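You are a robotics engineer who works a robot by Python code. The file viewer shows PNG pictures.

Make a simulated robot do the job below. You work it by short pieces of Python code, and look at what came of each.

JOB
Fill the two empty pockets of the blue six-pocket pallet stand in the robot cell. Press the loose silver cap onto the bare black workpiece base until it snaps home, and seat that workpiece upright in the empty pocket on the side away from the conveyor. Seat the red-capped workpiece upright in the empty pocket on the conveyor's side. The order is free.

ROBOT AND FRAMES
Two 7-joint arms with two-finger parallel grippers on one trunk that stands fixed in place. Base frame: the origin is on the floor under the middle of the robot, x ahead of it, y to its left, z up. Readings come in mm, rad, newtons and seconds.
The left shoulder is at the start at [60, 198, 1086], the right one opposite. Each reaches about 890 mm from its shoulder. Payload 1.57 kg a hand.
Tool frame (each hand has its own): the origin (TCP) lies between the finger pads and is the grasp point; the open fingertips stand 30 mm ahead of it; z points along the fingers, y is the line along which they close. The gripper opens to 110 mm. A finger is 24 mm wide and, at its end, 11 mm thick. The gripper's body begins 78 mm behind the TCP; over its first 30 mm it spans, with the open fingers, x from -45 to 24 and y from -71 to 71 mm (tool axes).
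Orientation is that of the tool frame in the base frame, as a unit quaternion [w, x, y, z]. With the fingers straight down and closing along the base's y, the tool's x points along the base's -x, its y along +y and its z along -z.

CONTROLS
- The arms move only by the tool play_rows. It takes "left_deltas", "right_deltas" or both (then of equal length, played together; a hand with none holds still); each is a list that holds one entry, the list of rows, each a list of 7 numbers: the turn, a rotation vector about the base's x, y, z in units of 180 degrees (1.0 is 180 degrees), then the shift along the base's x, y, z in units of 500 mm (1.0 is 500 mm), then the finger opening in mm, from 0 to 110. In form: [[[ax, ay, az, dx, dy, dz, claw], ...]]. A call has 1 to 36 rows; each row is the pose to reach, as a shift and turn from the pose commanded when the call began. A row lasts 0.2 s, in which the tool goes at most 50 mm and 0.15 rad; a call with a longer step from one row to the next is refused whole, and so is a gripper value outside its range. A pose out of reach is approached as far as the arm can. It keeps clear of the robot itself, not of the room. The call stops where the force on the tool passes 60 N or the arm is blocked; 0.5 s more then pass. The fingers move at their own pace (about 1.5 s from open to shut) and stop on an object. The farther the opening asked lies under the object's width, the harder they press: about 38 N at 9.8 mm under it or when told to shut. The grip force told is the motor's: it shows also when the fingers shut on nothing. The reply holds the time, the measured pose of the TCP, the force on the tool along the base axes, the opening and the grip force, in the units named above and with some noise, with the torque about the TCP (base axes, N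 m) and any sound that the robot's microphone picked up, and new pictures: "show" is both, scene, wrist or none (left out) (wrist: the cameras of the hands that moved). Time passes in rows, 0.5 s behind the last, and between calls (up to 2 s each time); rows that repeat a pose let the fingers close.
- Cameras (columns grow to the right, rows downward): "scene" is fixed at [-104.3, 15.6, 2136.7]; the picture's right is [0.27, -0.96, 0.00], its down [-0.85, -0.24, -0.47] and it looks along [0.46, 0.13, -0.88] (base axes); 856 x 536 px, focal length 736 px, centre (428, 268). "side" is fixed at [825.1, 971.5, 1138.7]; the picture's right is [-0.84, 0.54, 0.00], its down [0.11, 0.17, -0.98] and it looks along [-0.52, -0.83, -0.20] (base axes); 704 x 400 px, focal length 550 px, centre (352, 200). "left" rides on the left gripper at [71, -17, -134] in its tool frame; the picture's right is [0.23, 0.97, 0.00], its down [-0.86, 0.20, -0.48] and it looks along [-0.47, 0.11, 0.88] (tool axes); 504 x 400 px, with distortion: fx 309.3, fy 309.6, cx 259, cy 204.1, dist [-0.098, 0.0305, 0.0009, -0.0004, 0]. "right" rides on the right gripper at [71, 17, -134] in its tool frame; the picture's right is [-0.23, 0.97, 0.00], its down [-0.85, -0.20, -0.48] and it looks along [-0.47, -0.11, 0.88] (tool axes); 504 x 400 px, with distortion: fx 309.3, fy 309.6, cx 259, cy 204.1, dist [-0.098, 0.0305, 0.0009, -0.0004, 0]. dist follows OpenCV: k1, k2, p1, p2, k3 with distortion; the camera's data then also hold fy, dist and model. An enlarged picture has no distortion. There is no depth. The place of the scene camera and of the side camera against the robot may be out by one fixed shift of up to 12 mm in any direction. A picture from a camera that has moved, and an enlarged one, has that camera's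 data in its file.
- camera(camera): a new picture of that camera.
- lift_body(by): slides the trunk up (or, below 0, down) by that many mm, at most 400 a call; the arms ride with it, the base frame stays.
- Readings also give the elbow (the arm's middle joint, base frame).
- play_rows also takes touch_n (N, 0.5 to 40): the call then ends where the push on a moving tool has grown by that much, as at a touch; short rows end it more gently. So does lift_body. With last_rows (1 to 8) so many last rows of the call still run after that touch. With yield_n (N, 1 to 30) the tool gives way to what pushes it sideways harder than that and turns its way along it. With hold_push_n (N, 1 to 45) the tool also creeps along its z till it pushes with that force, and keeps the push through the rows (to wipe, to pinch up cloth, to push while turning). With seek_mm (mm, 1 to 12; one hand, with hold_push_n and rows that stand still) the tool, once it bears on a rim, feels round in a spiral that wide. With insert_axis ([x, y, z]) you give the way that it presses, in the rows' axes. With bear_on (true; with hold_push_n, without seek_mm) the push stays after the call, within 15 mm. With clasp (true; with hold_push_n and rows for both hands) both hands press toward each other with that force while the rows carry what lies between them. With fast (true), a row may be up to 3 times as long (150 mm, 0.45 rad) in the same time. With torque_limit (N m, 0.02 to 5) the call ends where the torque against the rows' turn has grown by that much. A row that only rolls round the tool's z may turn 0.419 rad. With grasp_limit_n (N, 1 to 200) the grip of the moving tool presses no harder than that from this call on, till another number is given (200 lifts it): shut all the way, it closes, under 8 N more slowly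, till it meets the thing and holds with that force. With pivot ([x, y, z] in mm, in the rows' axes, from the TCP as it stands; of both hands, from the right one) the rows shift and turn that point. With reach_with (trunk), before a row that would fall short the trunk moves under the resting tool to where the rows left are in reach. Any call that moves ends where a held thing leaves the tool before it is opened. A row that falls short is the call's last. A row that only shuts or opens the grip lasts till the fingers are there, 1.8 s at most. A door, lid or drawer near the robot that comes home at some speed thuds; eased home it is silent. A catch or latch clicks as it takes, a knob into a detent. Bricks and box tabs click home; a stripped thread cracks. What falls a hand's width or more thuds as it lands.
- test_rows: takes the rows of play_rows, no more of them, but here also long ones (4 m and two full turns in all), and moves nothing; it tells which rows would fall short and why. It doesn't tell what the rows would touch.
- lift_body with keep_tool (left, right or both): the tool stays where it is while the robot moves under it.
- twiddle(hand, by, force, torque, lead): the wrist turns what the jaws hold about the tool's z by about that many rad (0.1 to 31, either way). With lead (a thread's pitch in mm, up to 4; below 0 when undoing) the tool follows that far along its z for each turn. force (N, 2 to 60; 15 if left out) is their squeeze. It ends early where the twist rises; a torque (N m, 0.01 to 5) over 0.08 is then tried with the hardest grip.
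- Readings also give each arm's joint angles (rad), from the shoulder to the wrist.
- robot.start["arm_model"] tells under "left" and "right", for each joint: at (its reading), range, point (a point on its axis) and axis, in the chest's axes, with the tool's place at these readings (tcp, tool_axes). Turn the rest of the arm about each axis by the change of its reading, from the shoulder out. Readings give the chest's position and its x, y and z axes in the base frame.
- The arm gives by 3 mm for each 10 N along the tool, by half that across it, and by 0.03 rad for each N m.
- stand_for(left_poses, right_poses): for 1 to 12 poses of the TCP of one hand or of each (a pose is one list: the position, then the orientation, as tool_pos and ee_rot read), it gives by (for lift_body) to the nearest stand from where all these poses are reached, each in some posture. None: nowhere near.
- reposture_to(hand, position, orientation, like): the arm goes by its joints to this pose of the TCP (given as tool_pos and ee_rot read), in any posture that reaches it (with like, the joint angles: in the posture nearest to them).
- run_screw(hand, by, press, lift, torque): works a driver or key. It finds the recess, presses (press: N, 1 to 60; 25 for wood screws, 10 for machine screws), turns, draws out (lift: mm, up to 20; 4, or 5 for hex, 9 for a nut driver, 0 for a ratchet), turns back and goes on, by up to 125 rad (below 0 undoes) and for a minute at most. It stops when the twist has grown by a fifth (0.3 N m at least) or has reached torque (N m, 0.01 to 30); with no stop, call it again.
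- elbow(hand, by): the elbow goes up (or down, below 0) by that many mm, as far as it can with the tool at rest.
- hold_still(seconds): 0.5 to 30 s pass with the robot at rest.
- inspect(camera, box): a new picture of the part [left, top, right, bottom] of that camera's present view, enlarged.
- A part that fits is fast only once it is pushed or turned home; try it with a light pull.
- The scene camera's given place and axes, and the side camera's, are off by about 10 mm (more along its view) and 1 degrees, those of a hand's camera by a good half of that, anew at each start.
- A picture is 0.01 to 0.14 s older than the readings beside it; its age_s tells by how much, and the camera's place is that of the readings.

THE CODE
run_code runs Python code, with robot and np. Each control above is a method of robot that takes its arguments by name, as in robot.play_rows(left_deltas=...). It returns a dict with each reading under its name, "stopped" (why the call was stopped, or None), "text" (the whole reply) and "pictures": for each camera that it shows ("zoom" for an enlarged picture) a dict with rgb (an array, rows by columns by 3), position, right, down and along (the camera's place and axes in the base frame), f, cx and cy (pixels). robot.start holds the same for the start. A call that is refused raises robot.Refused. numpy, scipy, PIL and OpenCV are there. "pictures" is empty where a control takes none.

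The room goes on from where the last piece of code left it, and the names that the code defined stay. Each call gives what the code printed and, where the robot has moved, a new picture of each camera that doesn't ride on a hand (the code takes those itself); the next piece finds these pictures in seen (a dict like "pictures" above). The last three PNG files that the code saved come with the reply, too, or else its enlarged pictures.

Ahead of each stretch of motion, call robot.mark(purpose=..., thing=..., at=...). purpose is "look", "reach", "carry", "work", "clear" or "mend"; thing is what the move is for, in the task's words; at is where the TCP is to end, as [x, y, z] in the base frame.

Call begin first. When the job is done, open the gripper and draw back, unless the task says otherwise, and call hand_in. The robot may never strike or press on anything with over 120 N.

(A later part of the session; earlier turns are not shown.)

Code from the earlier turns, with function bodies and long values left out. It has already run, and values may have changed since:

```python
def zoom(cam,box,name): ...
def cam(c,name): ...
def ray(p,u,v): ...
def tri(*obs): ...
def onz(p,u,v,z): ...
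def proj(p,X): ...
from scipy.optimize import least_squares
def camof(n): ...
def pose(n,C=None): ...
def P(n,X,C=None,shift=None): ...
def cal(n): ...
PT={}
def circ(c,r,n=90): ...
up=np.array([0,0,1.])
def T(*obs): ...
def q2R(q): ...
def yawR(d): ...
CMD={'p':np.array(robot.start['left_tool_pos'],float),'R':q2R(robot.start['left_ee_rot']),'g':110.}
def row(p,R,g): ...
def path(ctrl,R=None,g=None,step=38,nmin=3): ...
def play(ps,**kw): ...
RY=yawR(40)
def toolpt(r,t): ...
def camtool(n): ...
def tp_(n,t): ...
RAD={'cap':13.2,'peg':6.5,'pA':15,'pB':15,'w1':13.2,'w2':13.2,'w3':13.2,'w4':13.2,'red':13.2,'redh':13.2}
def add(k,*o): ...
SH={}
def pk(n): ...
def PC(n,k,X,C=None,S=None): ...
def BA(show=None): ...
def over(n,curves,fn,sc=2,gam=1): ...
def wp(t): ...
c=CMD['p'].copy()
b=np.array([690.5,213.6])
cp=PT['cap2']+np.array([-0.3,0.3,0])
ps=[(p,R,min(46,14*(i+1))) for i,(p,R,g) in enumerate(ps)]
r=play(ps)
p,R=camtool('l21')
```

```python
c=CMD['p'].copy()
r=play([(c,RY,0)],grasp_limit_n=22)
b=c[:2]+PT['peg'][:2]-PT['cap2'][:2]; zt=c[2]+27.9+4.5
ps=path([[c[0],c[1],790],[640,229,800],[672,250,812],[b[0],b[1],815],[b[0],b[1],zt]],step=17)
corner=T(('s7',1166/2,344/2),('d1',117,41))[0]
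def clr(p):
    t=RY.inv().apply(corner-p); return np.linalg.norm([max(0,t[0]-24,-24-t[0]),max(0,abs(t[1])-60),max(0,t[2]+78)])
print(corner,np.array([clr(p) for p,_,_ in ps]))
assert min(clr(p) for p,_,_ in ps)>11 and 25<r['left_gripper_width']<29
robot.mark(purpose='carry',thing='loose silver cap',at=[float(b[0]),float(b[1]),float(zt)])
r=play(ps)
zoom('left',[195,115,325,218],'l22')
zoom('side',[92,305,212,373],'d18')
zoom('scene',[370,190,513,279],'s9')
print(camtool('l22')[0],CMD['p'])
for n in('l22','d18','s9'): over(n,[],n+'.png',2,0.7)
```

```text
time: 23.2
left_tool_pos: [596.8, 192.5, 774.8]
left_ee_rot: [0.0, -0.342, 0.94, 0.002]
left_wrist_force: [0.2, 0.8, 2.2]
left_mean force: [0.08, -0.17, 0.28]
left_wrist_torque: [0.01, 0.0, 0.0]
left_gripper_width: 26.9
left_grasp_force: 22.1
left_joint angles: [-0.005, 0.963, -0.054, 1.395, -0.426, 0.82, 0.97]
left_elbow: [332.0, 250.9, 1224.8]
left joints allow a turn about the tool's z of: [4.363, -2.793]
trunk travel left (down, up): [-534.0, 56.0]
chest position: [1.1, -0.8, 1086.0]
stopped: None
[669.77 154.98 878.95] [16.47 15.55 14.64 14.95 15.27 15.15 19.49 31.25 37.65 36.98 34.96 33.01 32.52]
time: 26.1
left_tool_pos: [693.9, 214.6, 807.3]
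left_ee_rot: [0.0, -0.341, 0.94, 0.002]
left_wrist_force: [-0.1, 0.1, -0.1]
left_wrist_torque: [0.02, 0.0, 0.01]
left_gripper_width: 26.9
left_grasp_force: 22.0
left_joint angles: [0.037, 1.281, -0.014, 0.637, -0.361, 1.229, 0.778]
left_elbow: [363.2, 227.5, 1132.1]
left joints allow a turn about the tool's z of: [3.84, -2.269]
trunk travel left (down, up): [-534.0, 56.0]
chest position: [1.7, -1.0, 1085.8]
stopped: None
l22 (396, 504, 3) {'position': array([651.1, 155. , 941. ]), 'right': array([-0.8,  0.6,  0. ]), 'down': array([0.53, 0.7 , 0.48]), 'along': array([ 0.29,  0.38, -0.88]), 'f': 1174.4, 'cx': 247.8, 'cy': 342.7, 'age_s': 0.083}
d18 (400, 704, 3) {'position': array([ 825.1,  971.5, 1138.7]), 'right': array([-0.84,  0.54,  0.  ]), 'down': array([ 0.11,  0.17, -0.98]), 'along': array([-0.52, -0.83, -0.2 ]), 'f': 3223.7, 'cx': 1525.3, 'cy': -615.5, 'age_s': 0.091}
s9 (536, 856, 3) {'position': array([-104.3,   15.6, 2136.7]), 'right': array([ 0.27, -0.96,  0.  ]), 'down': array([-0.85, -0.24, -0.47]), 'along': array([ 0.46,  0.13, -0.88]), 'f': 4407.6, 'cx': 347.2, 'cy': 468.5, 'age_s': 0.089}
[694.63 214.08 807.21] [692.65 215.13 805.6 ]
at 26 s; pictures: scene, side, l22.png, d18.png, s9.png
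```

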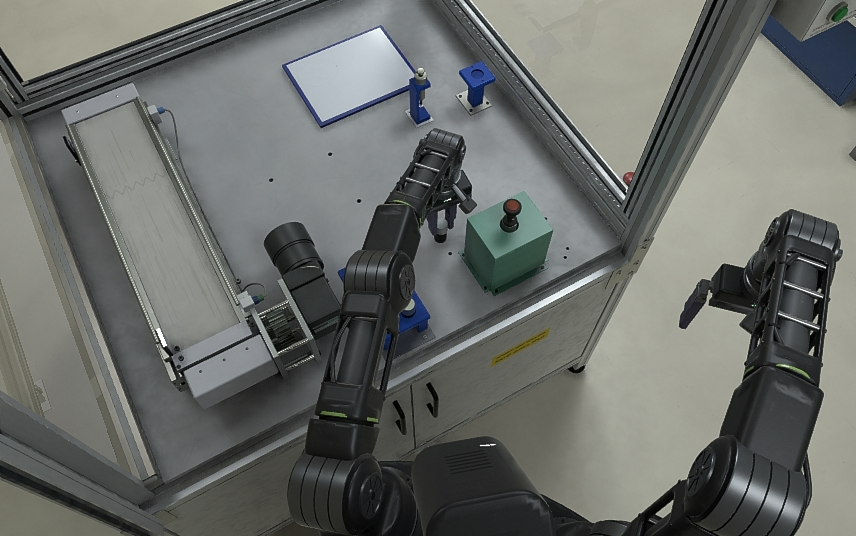

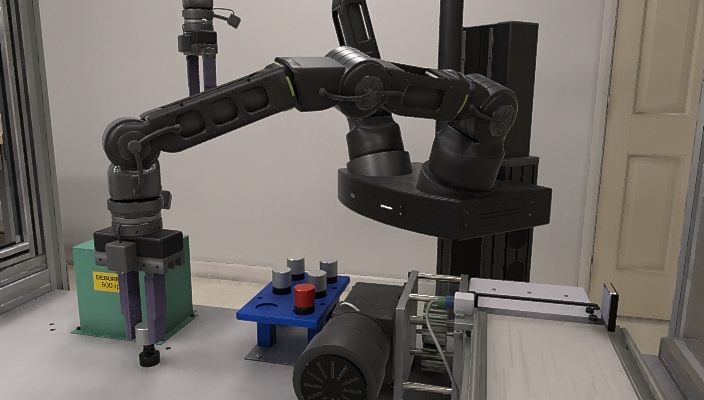

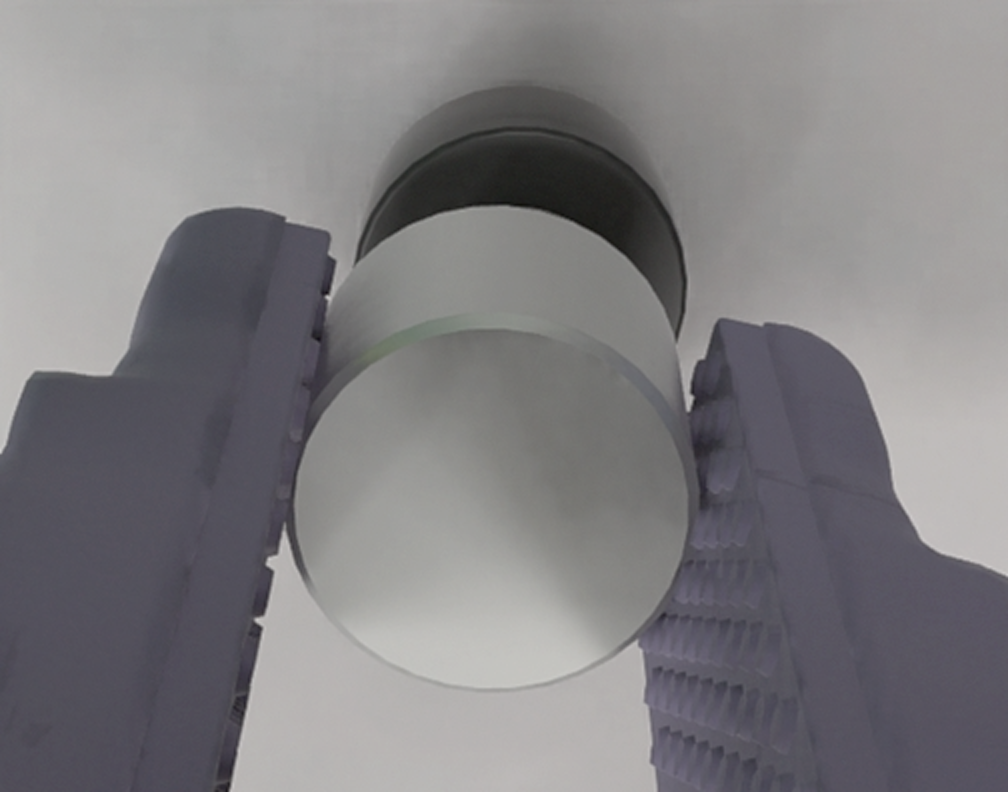

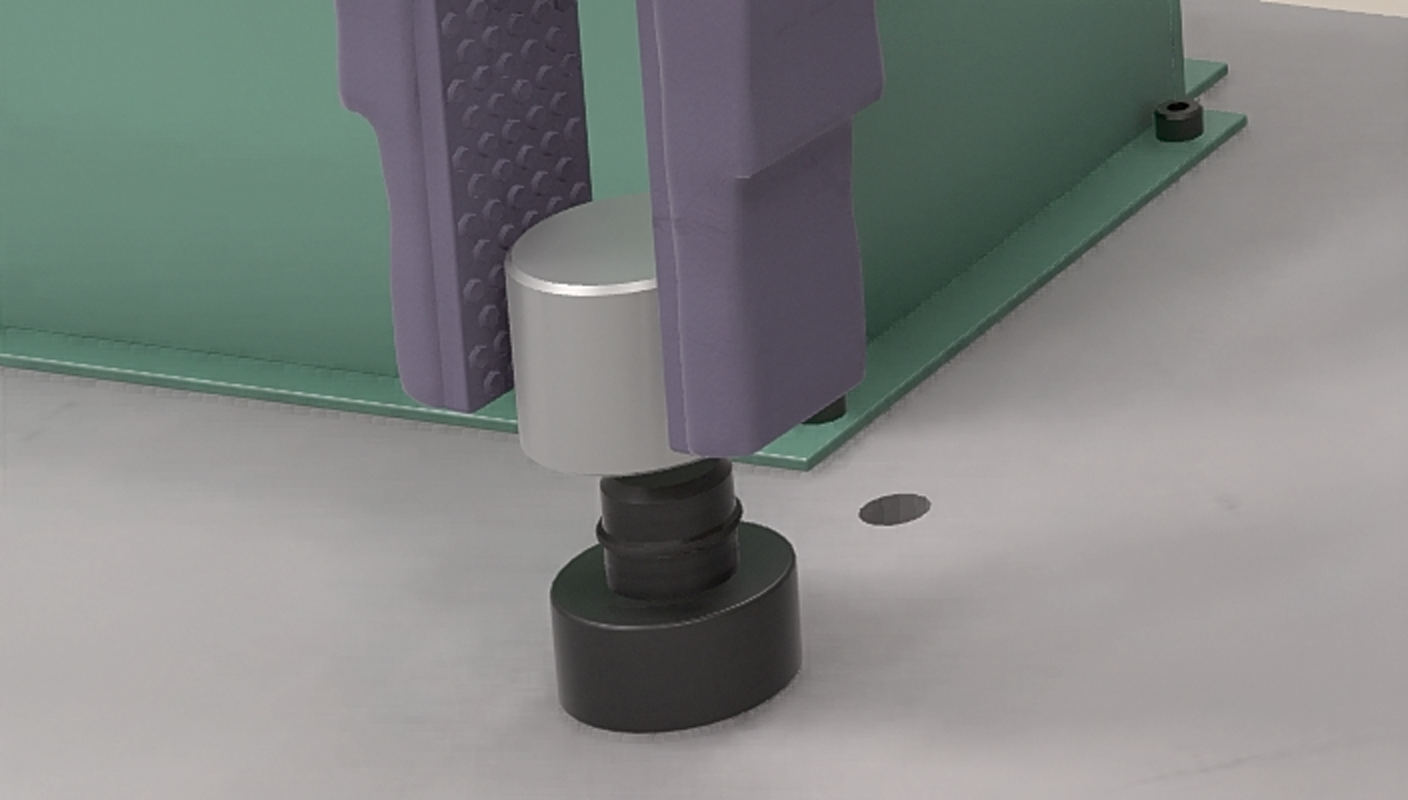

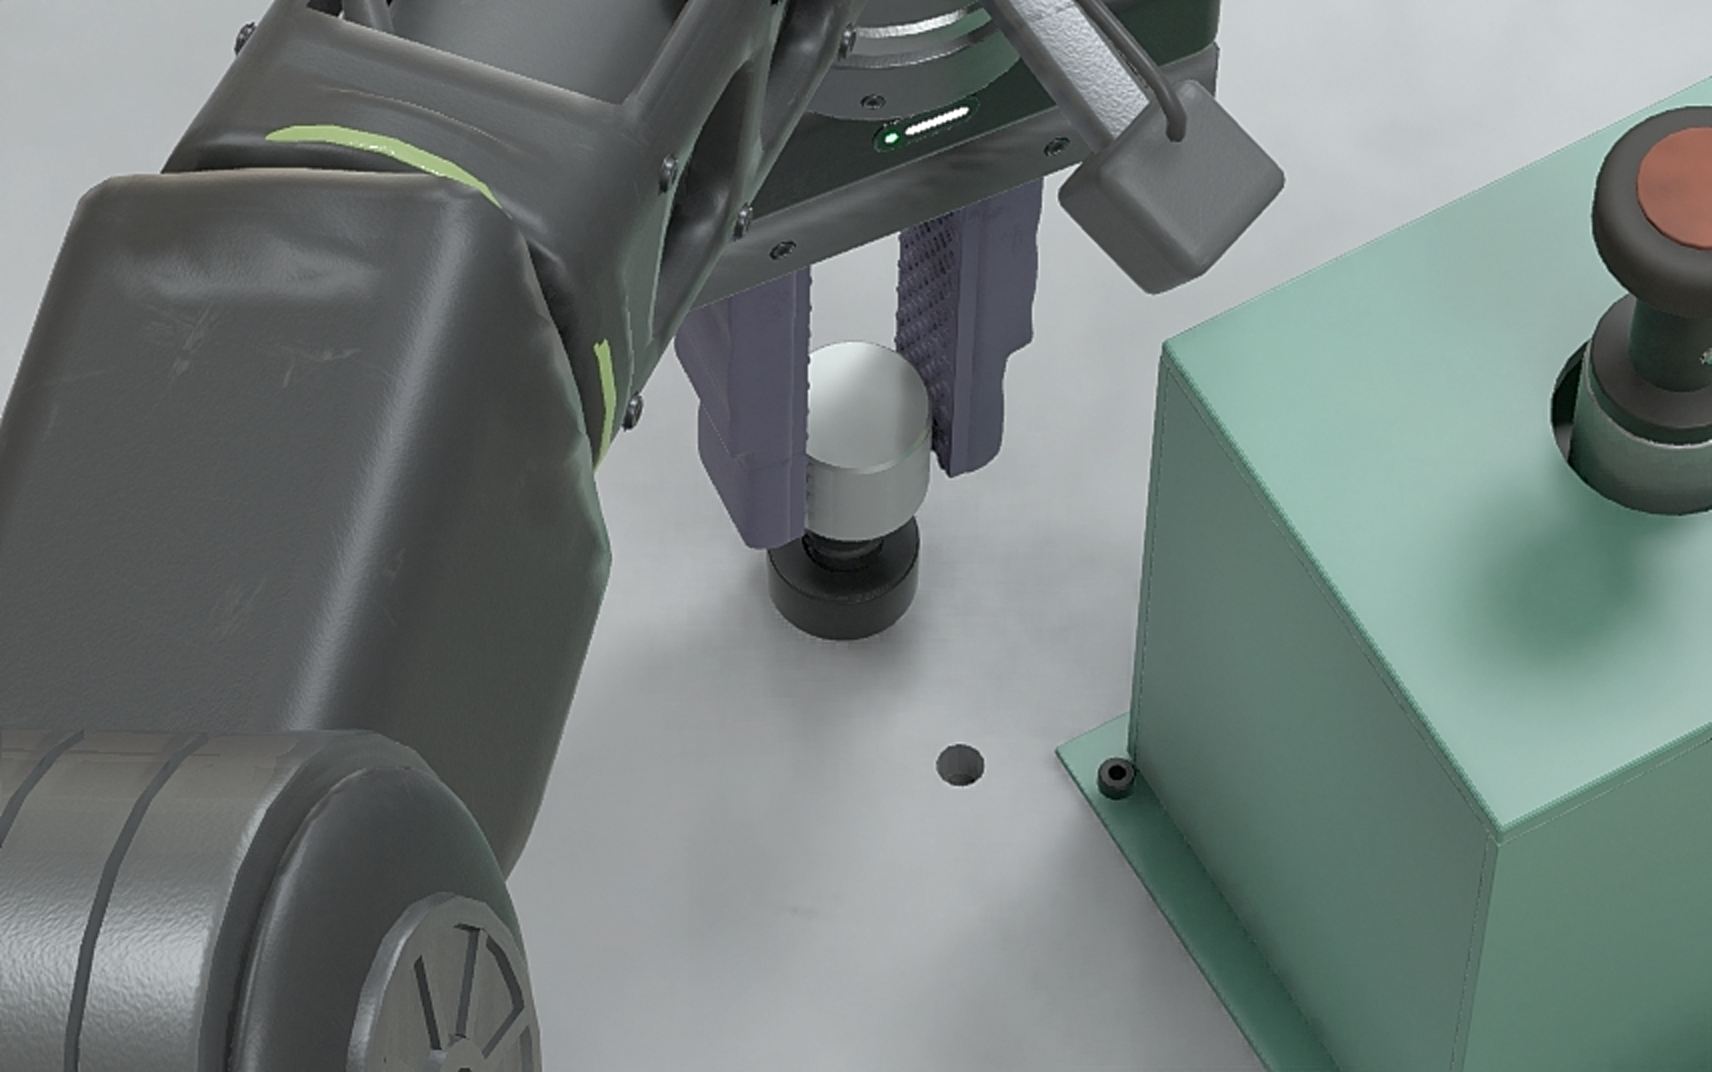

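```python
def fitc(obs,X0,sc=2):
    def res(X):
        r=[]
        for n,h,rad,pts in obs:
            c=P(n,circ(X-h*up,rad,360),None,SH.get(pk(n)))
            for q in pts:
                q=np.array(q)/sc; i=np.argmin(np.linalg.norm(c[:-1]-q,axis=1)); t=c[i+1]-c[i-1 if i else -2]; t/=np.linalg.norm(t)
                r.append(t[0]*(q-c[i])[1]-t[1]*(q-c[i])[0])
        return np.r_[r,(X-X0)*0.05]
    s=least_squares(res,X0); return s.x,s.fun
X,f=fitc([('s9',0,13.2,[(855,342)]),('s9',0.8,14,[(931,410),(856,474)]),('s9',23.6,13.9,[(853,541),(910,519)]),
 ('d18',0.8,14,[(505,262),(590,295)]),('d18',23.6,13.9,[(605,474),(540,461)]),('d18',0,13.2,[(620,197)])],PT['peg']+30*up)
print(X,f,X-PT['peg'])
Xl,f=fitc([('l22',0,13.2,[(494,329),(492,688),(295,505),(689,505)]),('l22',23.6,13.9,[(503,205)])],X);print(Xl,f)
Bl,f=fitc([('l22',13.7,13.9,[(520,127),(687,285),(357,258),(640,180),(400,176)]),('l22',27.7,13.9,[(520,85)])],PT['peg']);print(Bl,f,Xl-Bl)
cv=[circ(X-h*up,rr,40) for h,rr in[(0.8,14),(23.6,14)]]+[circ(PT['peg']-h*up,rr,40) for h,rr in[(13.7,14),(27.7,14)]]
for n in('l22','d18','s9'): over(n,cv,'o'+n+'.png',2,0.7)
```

```text
[694.67 213.99 796.92] [-0.02 -0.58 -0.35  0.36  0.45  0.78 -0.11 -0.33 -0.76 -1.02  0.09 -0.04 -0.03] [ 1.71 -0.84 29.4 ]
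[694.29 213.58 797.31] [-0.66 -0.01 -0.19 -0.21  0.74 -0.02 -0.02  0.02]
[692.66 214.91 766.38] [ 0.74  0.58 -0.41 -0.87  0.49 -0.44 -0.01  0.   -0.06] [ 1.63 -1.34 30.93]
at 26 s; pictures: ol22.png, od18.png, os9.png
```

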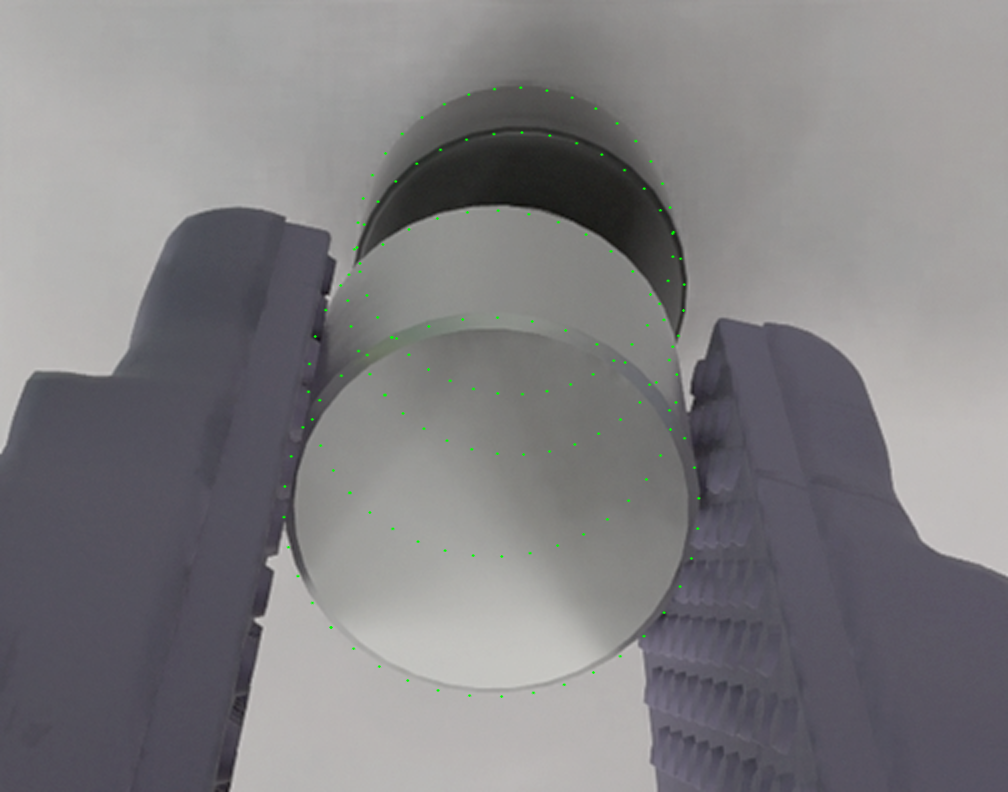

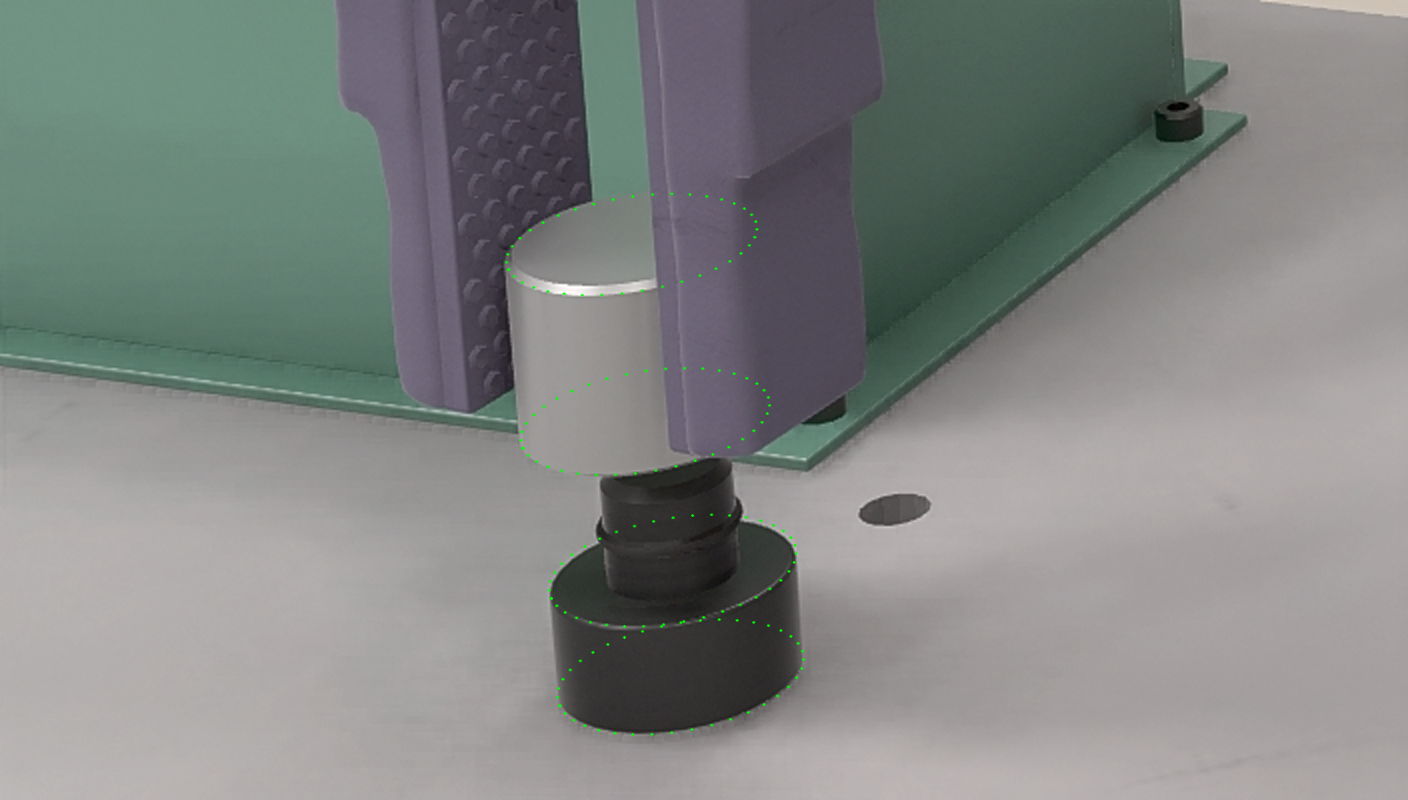

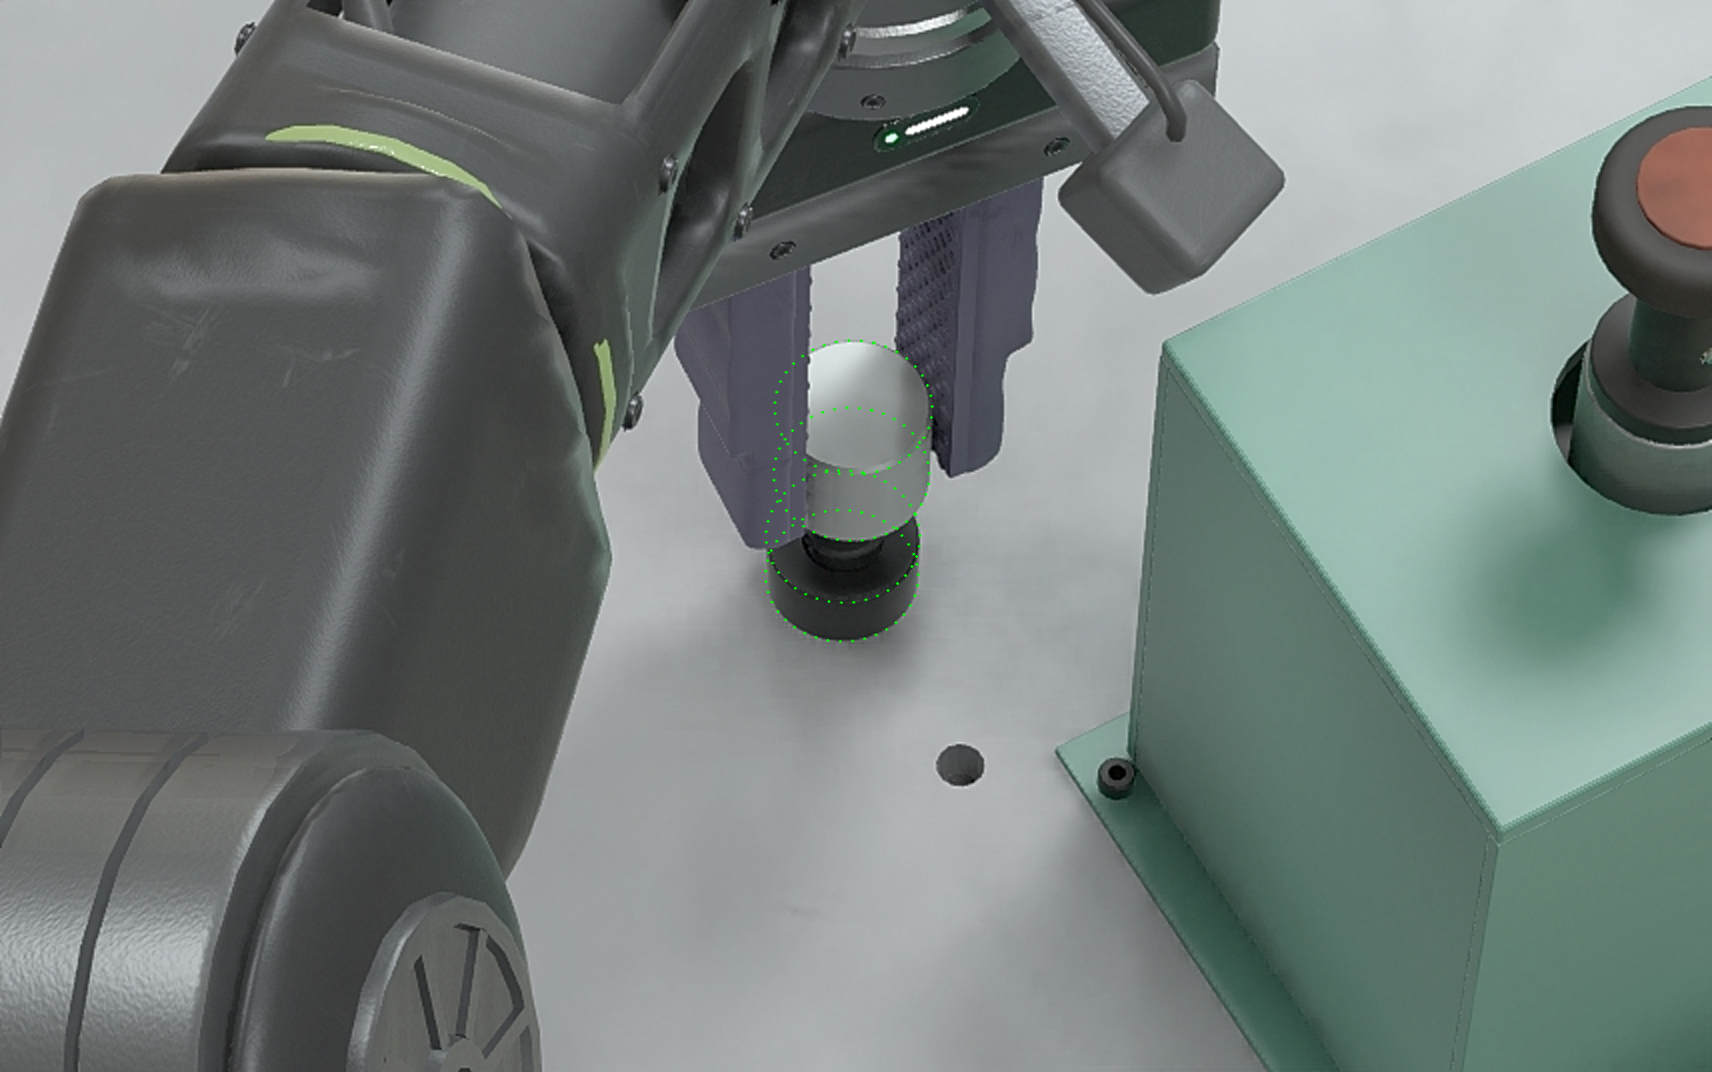

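```python
c=CMD['p'].copy()
robot.mark(purpose='work',thing='silver cap onto the black workpiece base',at=[float(c[0]-1.5),float(c[1]+0.9),787.])
r=play(path([c+[-1.5,0.9,-1.5],c+[-1.5,0.9,-3.5]]),touch_n=4)
zoom('left',[195,115,325,218],'l23')
zoom('side',[92,305,212,373],'d19')
zoom('scene',[370,190,513,279],'s10')
dz=camtool('l23')[0]-camtool('l22')[0];print(dz)
Xi=np.r_[PT['peg'][:2],X[2]+dz[2]]
cv=[circ(Xi-h*up,rr,40) for h,rr in[(0.8,14),(23.6,14)]]
for n in('l23','d19','s10'): over(n,cv,'o'+n+'.png',2,0.7)
```

```text
time: 27.2
left_tool_pos: [691.5, 217.6, 802.8]
left_ee_rot: [0.0, -0.341, 0.94, 0.002]
left_wrist_force: [-1.2, 0.6, -0.2]
left_wrist_torque: [-0.03, 0.02, 0.0]
left_gripper_width: 26.9
left_grasp_force: 22.0
left_joint angles: [0.042, 1.269, -0.016, 0.668, -0.363, 1.208, 0.78]
left_elbow: [365.3, 232.6, 1138.3]
left joints allow a turn about the tool's z of: [3.84, -2.269]
trunk travel left (down, up): [-534.0, 56.0]
chest position: [1.7, -0.9, 1085.8]
stopped: None
l23 (396, 504, 3) {'position': array([649.6, 158.8, 936.6]), 'right': array([-0.8,  0.6,  0. ]), 'down': array([0.53, 0.7 , 0.48]), 'along': array([ 0.29,  0.39, -0.88]), 'f': 1174.4, 'cx': 247.8, 'cy': 342.7, 'age_s': 0.078}
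d19 (400, 704, 3) {'position': array([ 825.1,  971.5, 1138.7]), 'right': array([-0.84,  0.54,  0.  ]), 'down': array([ 0.11,  0.17, -0.98]), 'along': array([-0.52, -0.83, -0.2 ]), 'f': 3223.7, 'cx': 1525.3, 'cy': -615.5, 'age_s': 0.086}
s10 (536, 856, 3) {'position': array([-104.3,   15.6, 2136.7]), 'right': array([ 0.27, -0.96,  0.  ]), 'down': array([-0.85, -0.24, -0.47]), 'along': array([ 0.46,  0.13, -0.88]), 'f': 4407.6, 'cx': 347.2, 'cy': 468.5, 'age_s': 0.084}
[-1.2   3.96 -4.23]
at 27 s; pictures: scene, side, ol23.png, od19.png, os10.png
```

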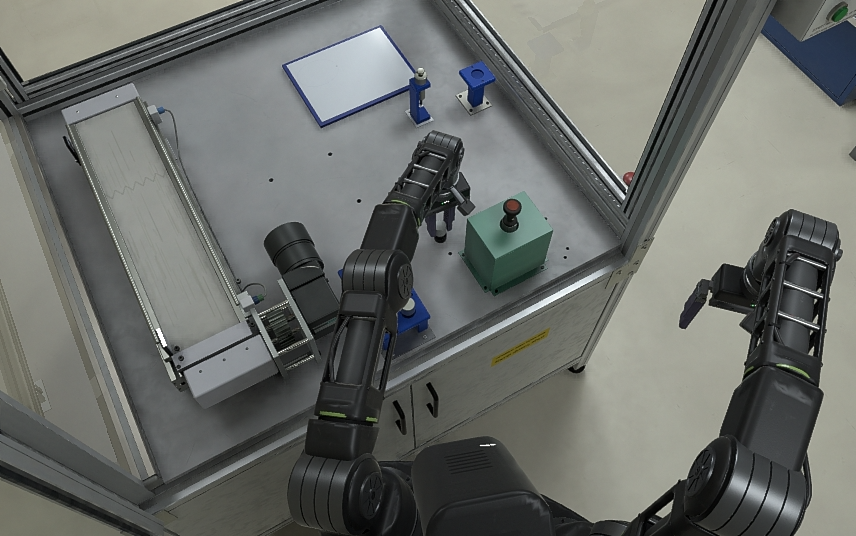

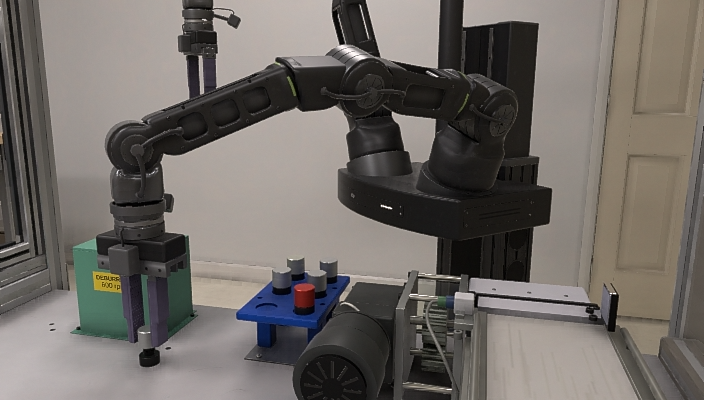

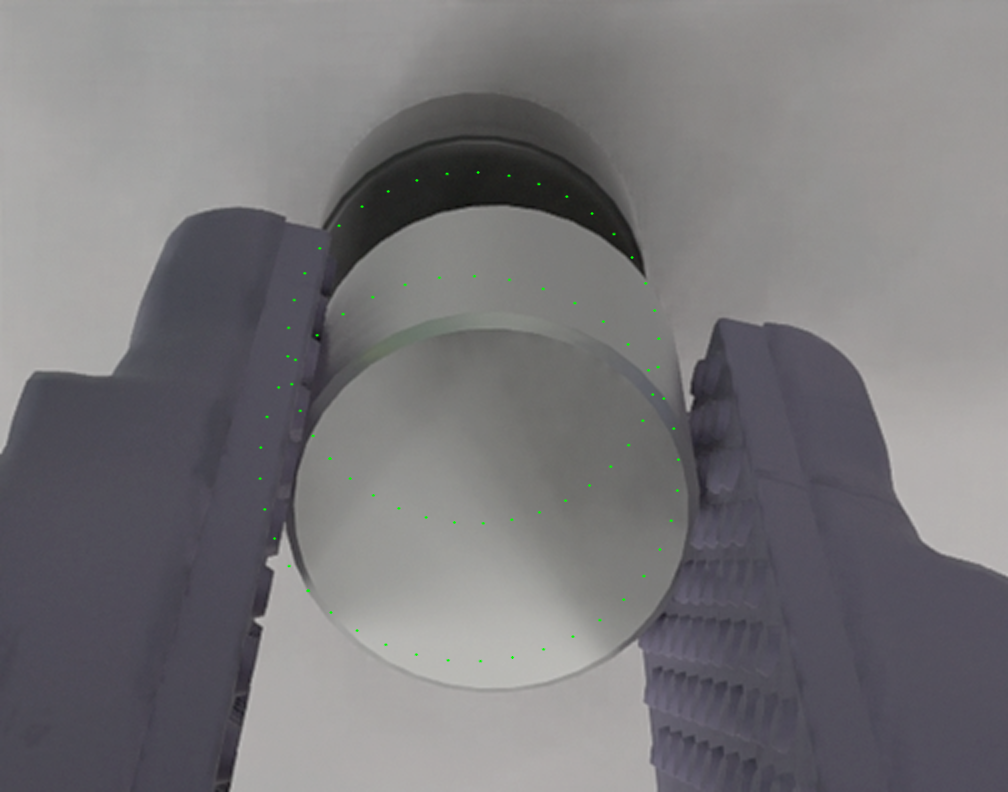

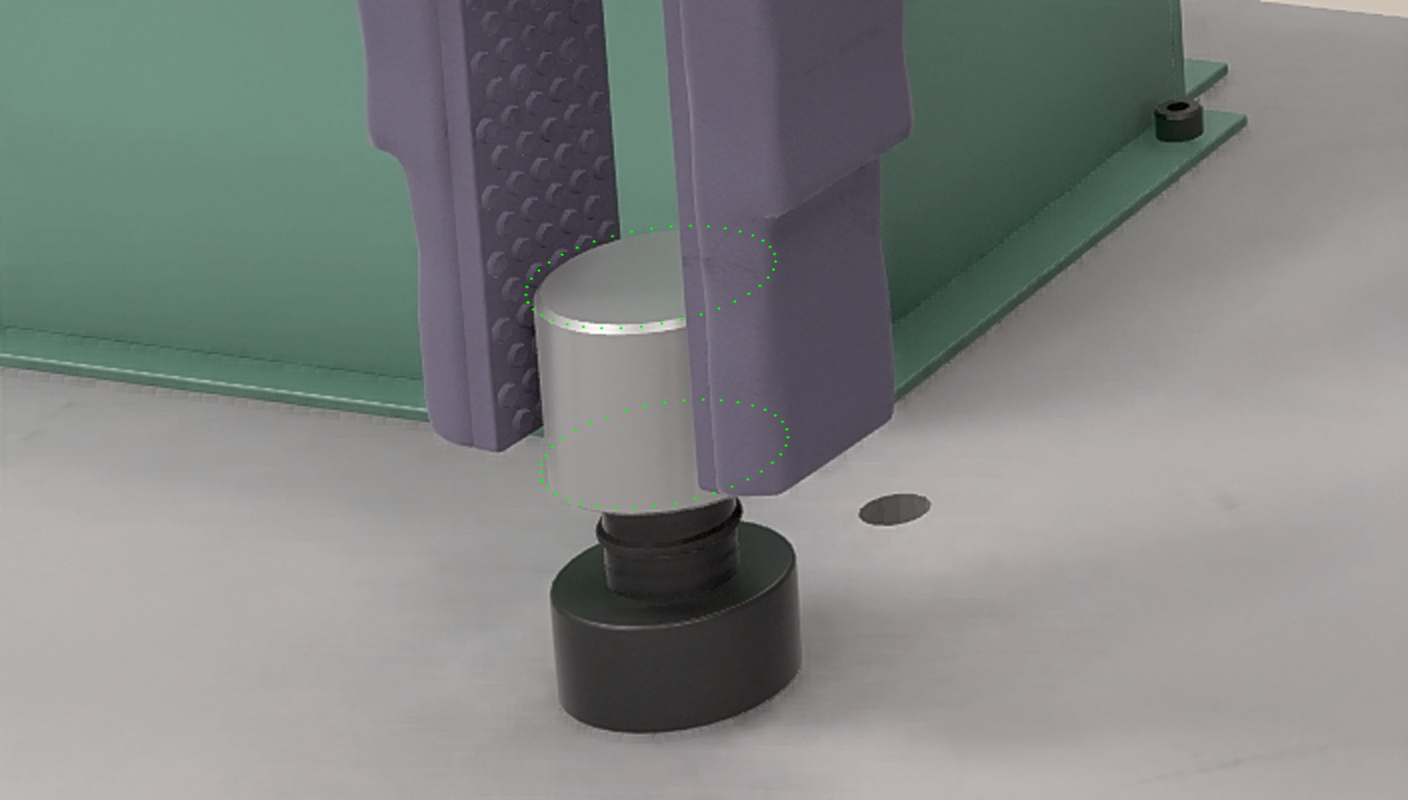

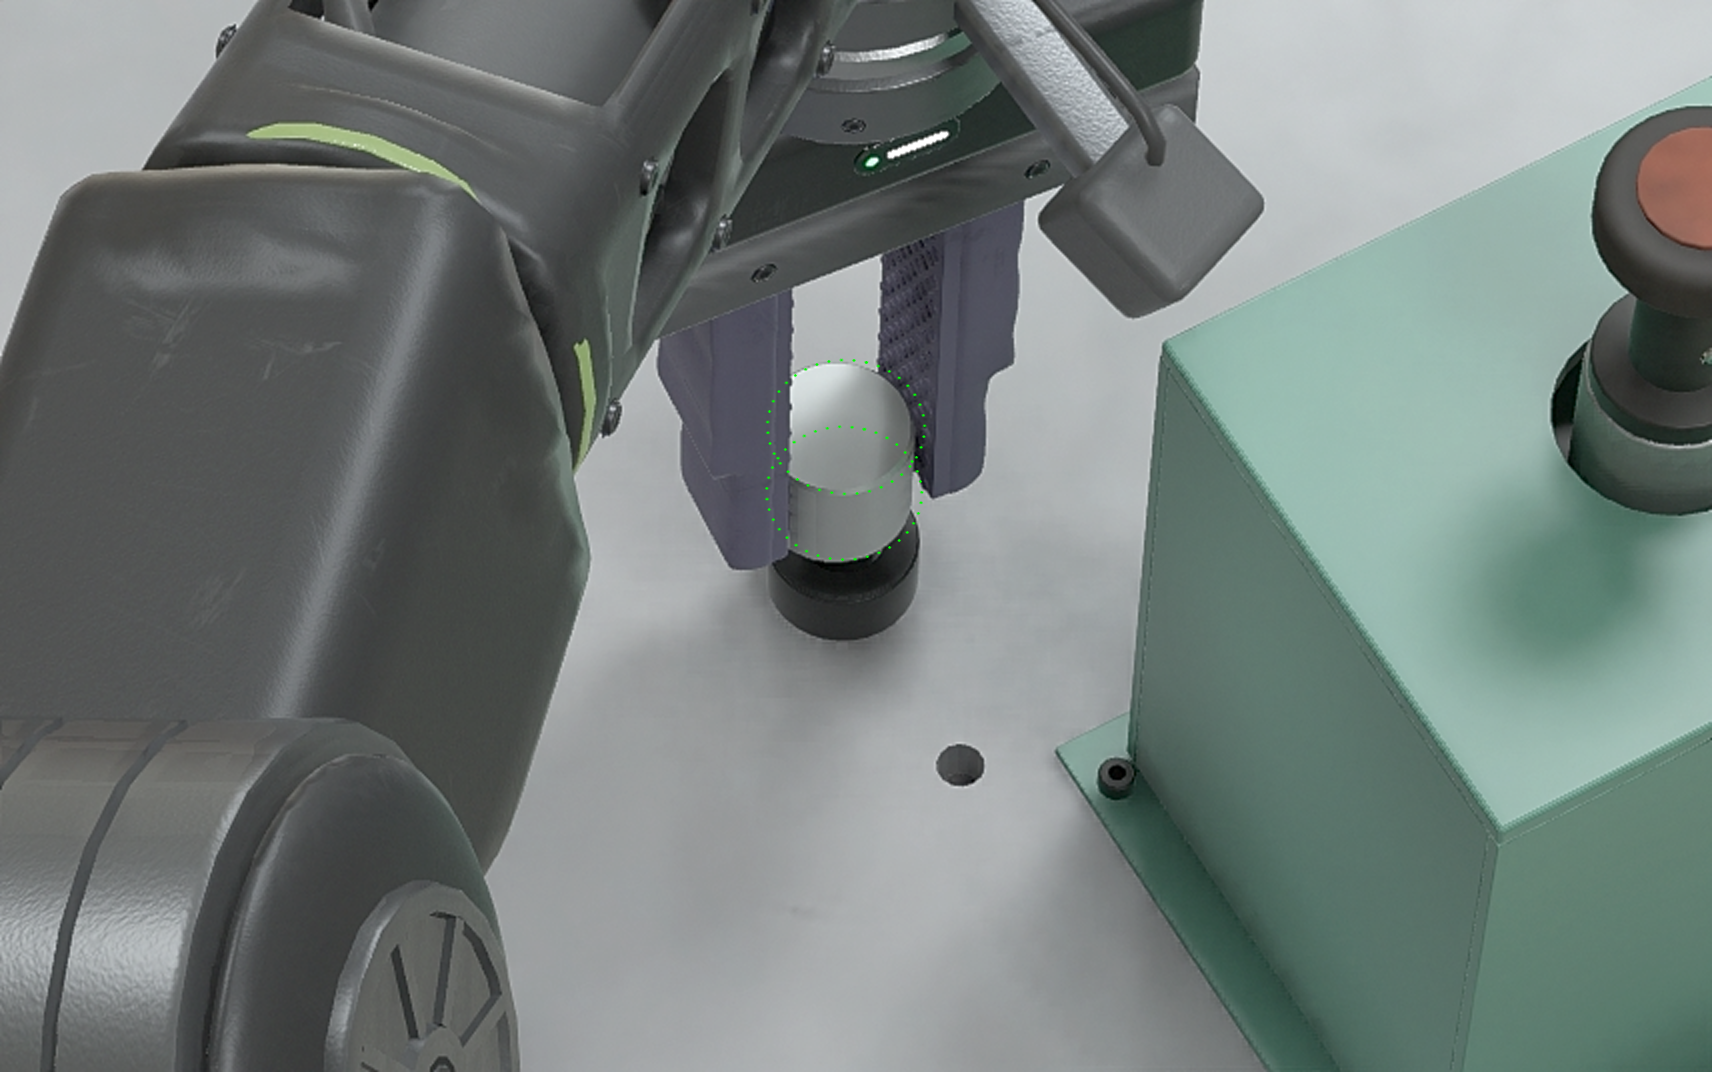

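```python
c=CMD['p'].copy(); o=np.array([0.65,-1.2,0])
ps=[(c+o-z*up,RY,0) for z in(0.5,1.5,3,4.5,6,7.5,9,10.5,12)]
r=play(ps,touch_n=6)
if r['stopped']: CMD['p']=np.array(r['left_tool_pos'],float)
zoom('left',[195,115,325,218],'l24')
zoom('side',[92,305,212,373],'d20')
zoom('scene',[370,190,513,279],'s11')
dz=camtool('l24')[0]-camtool('l22')[0];print(dz,X[2]+dz[2]-PT['peg'][2])
for n in('l24','d20','s11'): over(n,[],'o'+n+'.png',2,0.7)
```

```text
time: 29.8
left_tool_pos: [692.3, 215.3, 794.6]
left_ee_rot: [0.0, -0.341, 0.94, 0.002]
left_wrist_force: [-0.3, -0.2, 0.4]
left_wrist_torque: [0.02, 0.02, 0.02]
left_gripper_width: 26.9
left_grasp_force: 21.8
left_joint angles: [0.044, 1.299, -0.017, 0.637, -0.361, 1.208, 0.778]
left_elbow: [364.8, 228.3, 1125.9]
left joints allow a turn about the tool's z of: [3.84, -2.269]
trunk travel left (down, up): [-534.0, 56.0]
chest position: [1.6, -1.0, 1085.8]
stopped in row 9 (left hand): the force on the tool changed by as much as was asked; the commanded pose now lies on the row's line, as far along as the tool got
stopped: stopped in row 9 (left hand): the force on the tool changed by as much as was asked; the commanded pose now lies on the row's line, as far along as the tool got
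l24 (396, 504, 3) {'position': array([649.5, 157.6, 928.1]), 'right': array([-0.8,  0.6,  0. ]), 'down': array([0.53, 0.7 , 0.48]), 'along': array([ 0.29,  0.39, -0.88]), 'f': 1174.4, 'cx': 247.8, 'cy': 342.7, 'age_s': 0.089}
d20 (400, 704, 3) {'position': array([ 825.1,  971.5, 1138.7]), 'right': array([-0.84,  0.54,  0.  ]), 'down': array([ 0.11,  0.17, -0.98]), 'along': array([-0.52, -0.83, -0.2 ]), 'f': 3223.7, 'cx': 1525.3, 'cy': -615.5, 'age_s': 0.097}
s11 (536, 856, 3) {'position': array([-104.3,   15.6, 2136.7]), 'right': array([ 0.27, -0.96,  0.  ]), 'down': array([-0.85, -0.24, -0.47]), 'along': array([ 0.46,  0.13, -0.88]), 'f': 4407.6, 'cx': 347.2, 'cy': 468.5, 'age_s': 0.095}
[ -1.31   2.76 -12.74] 16.660696995942658
at 30 s; pictures: scene, side, ol24.png, od20.png, os11.png
```

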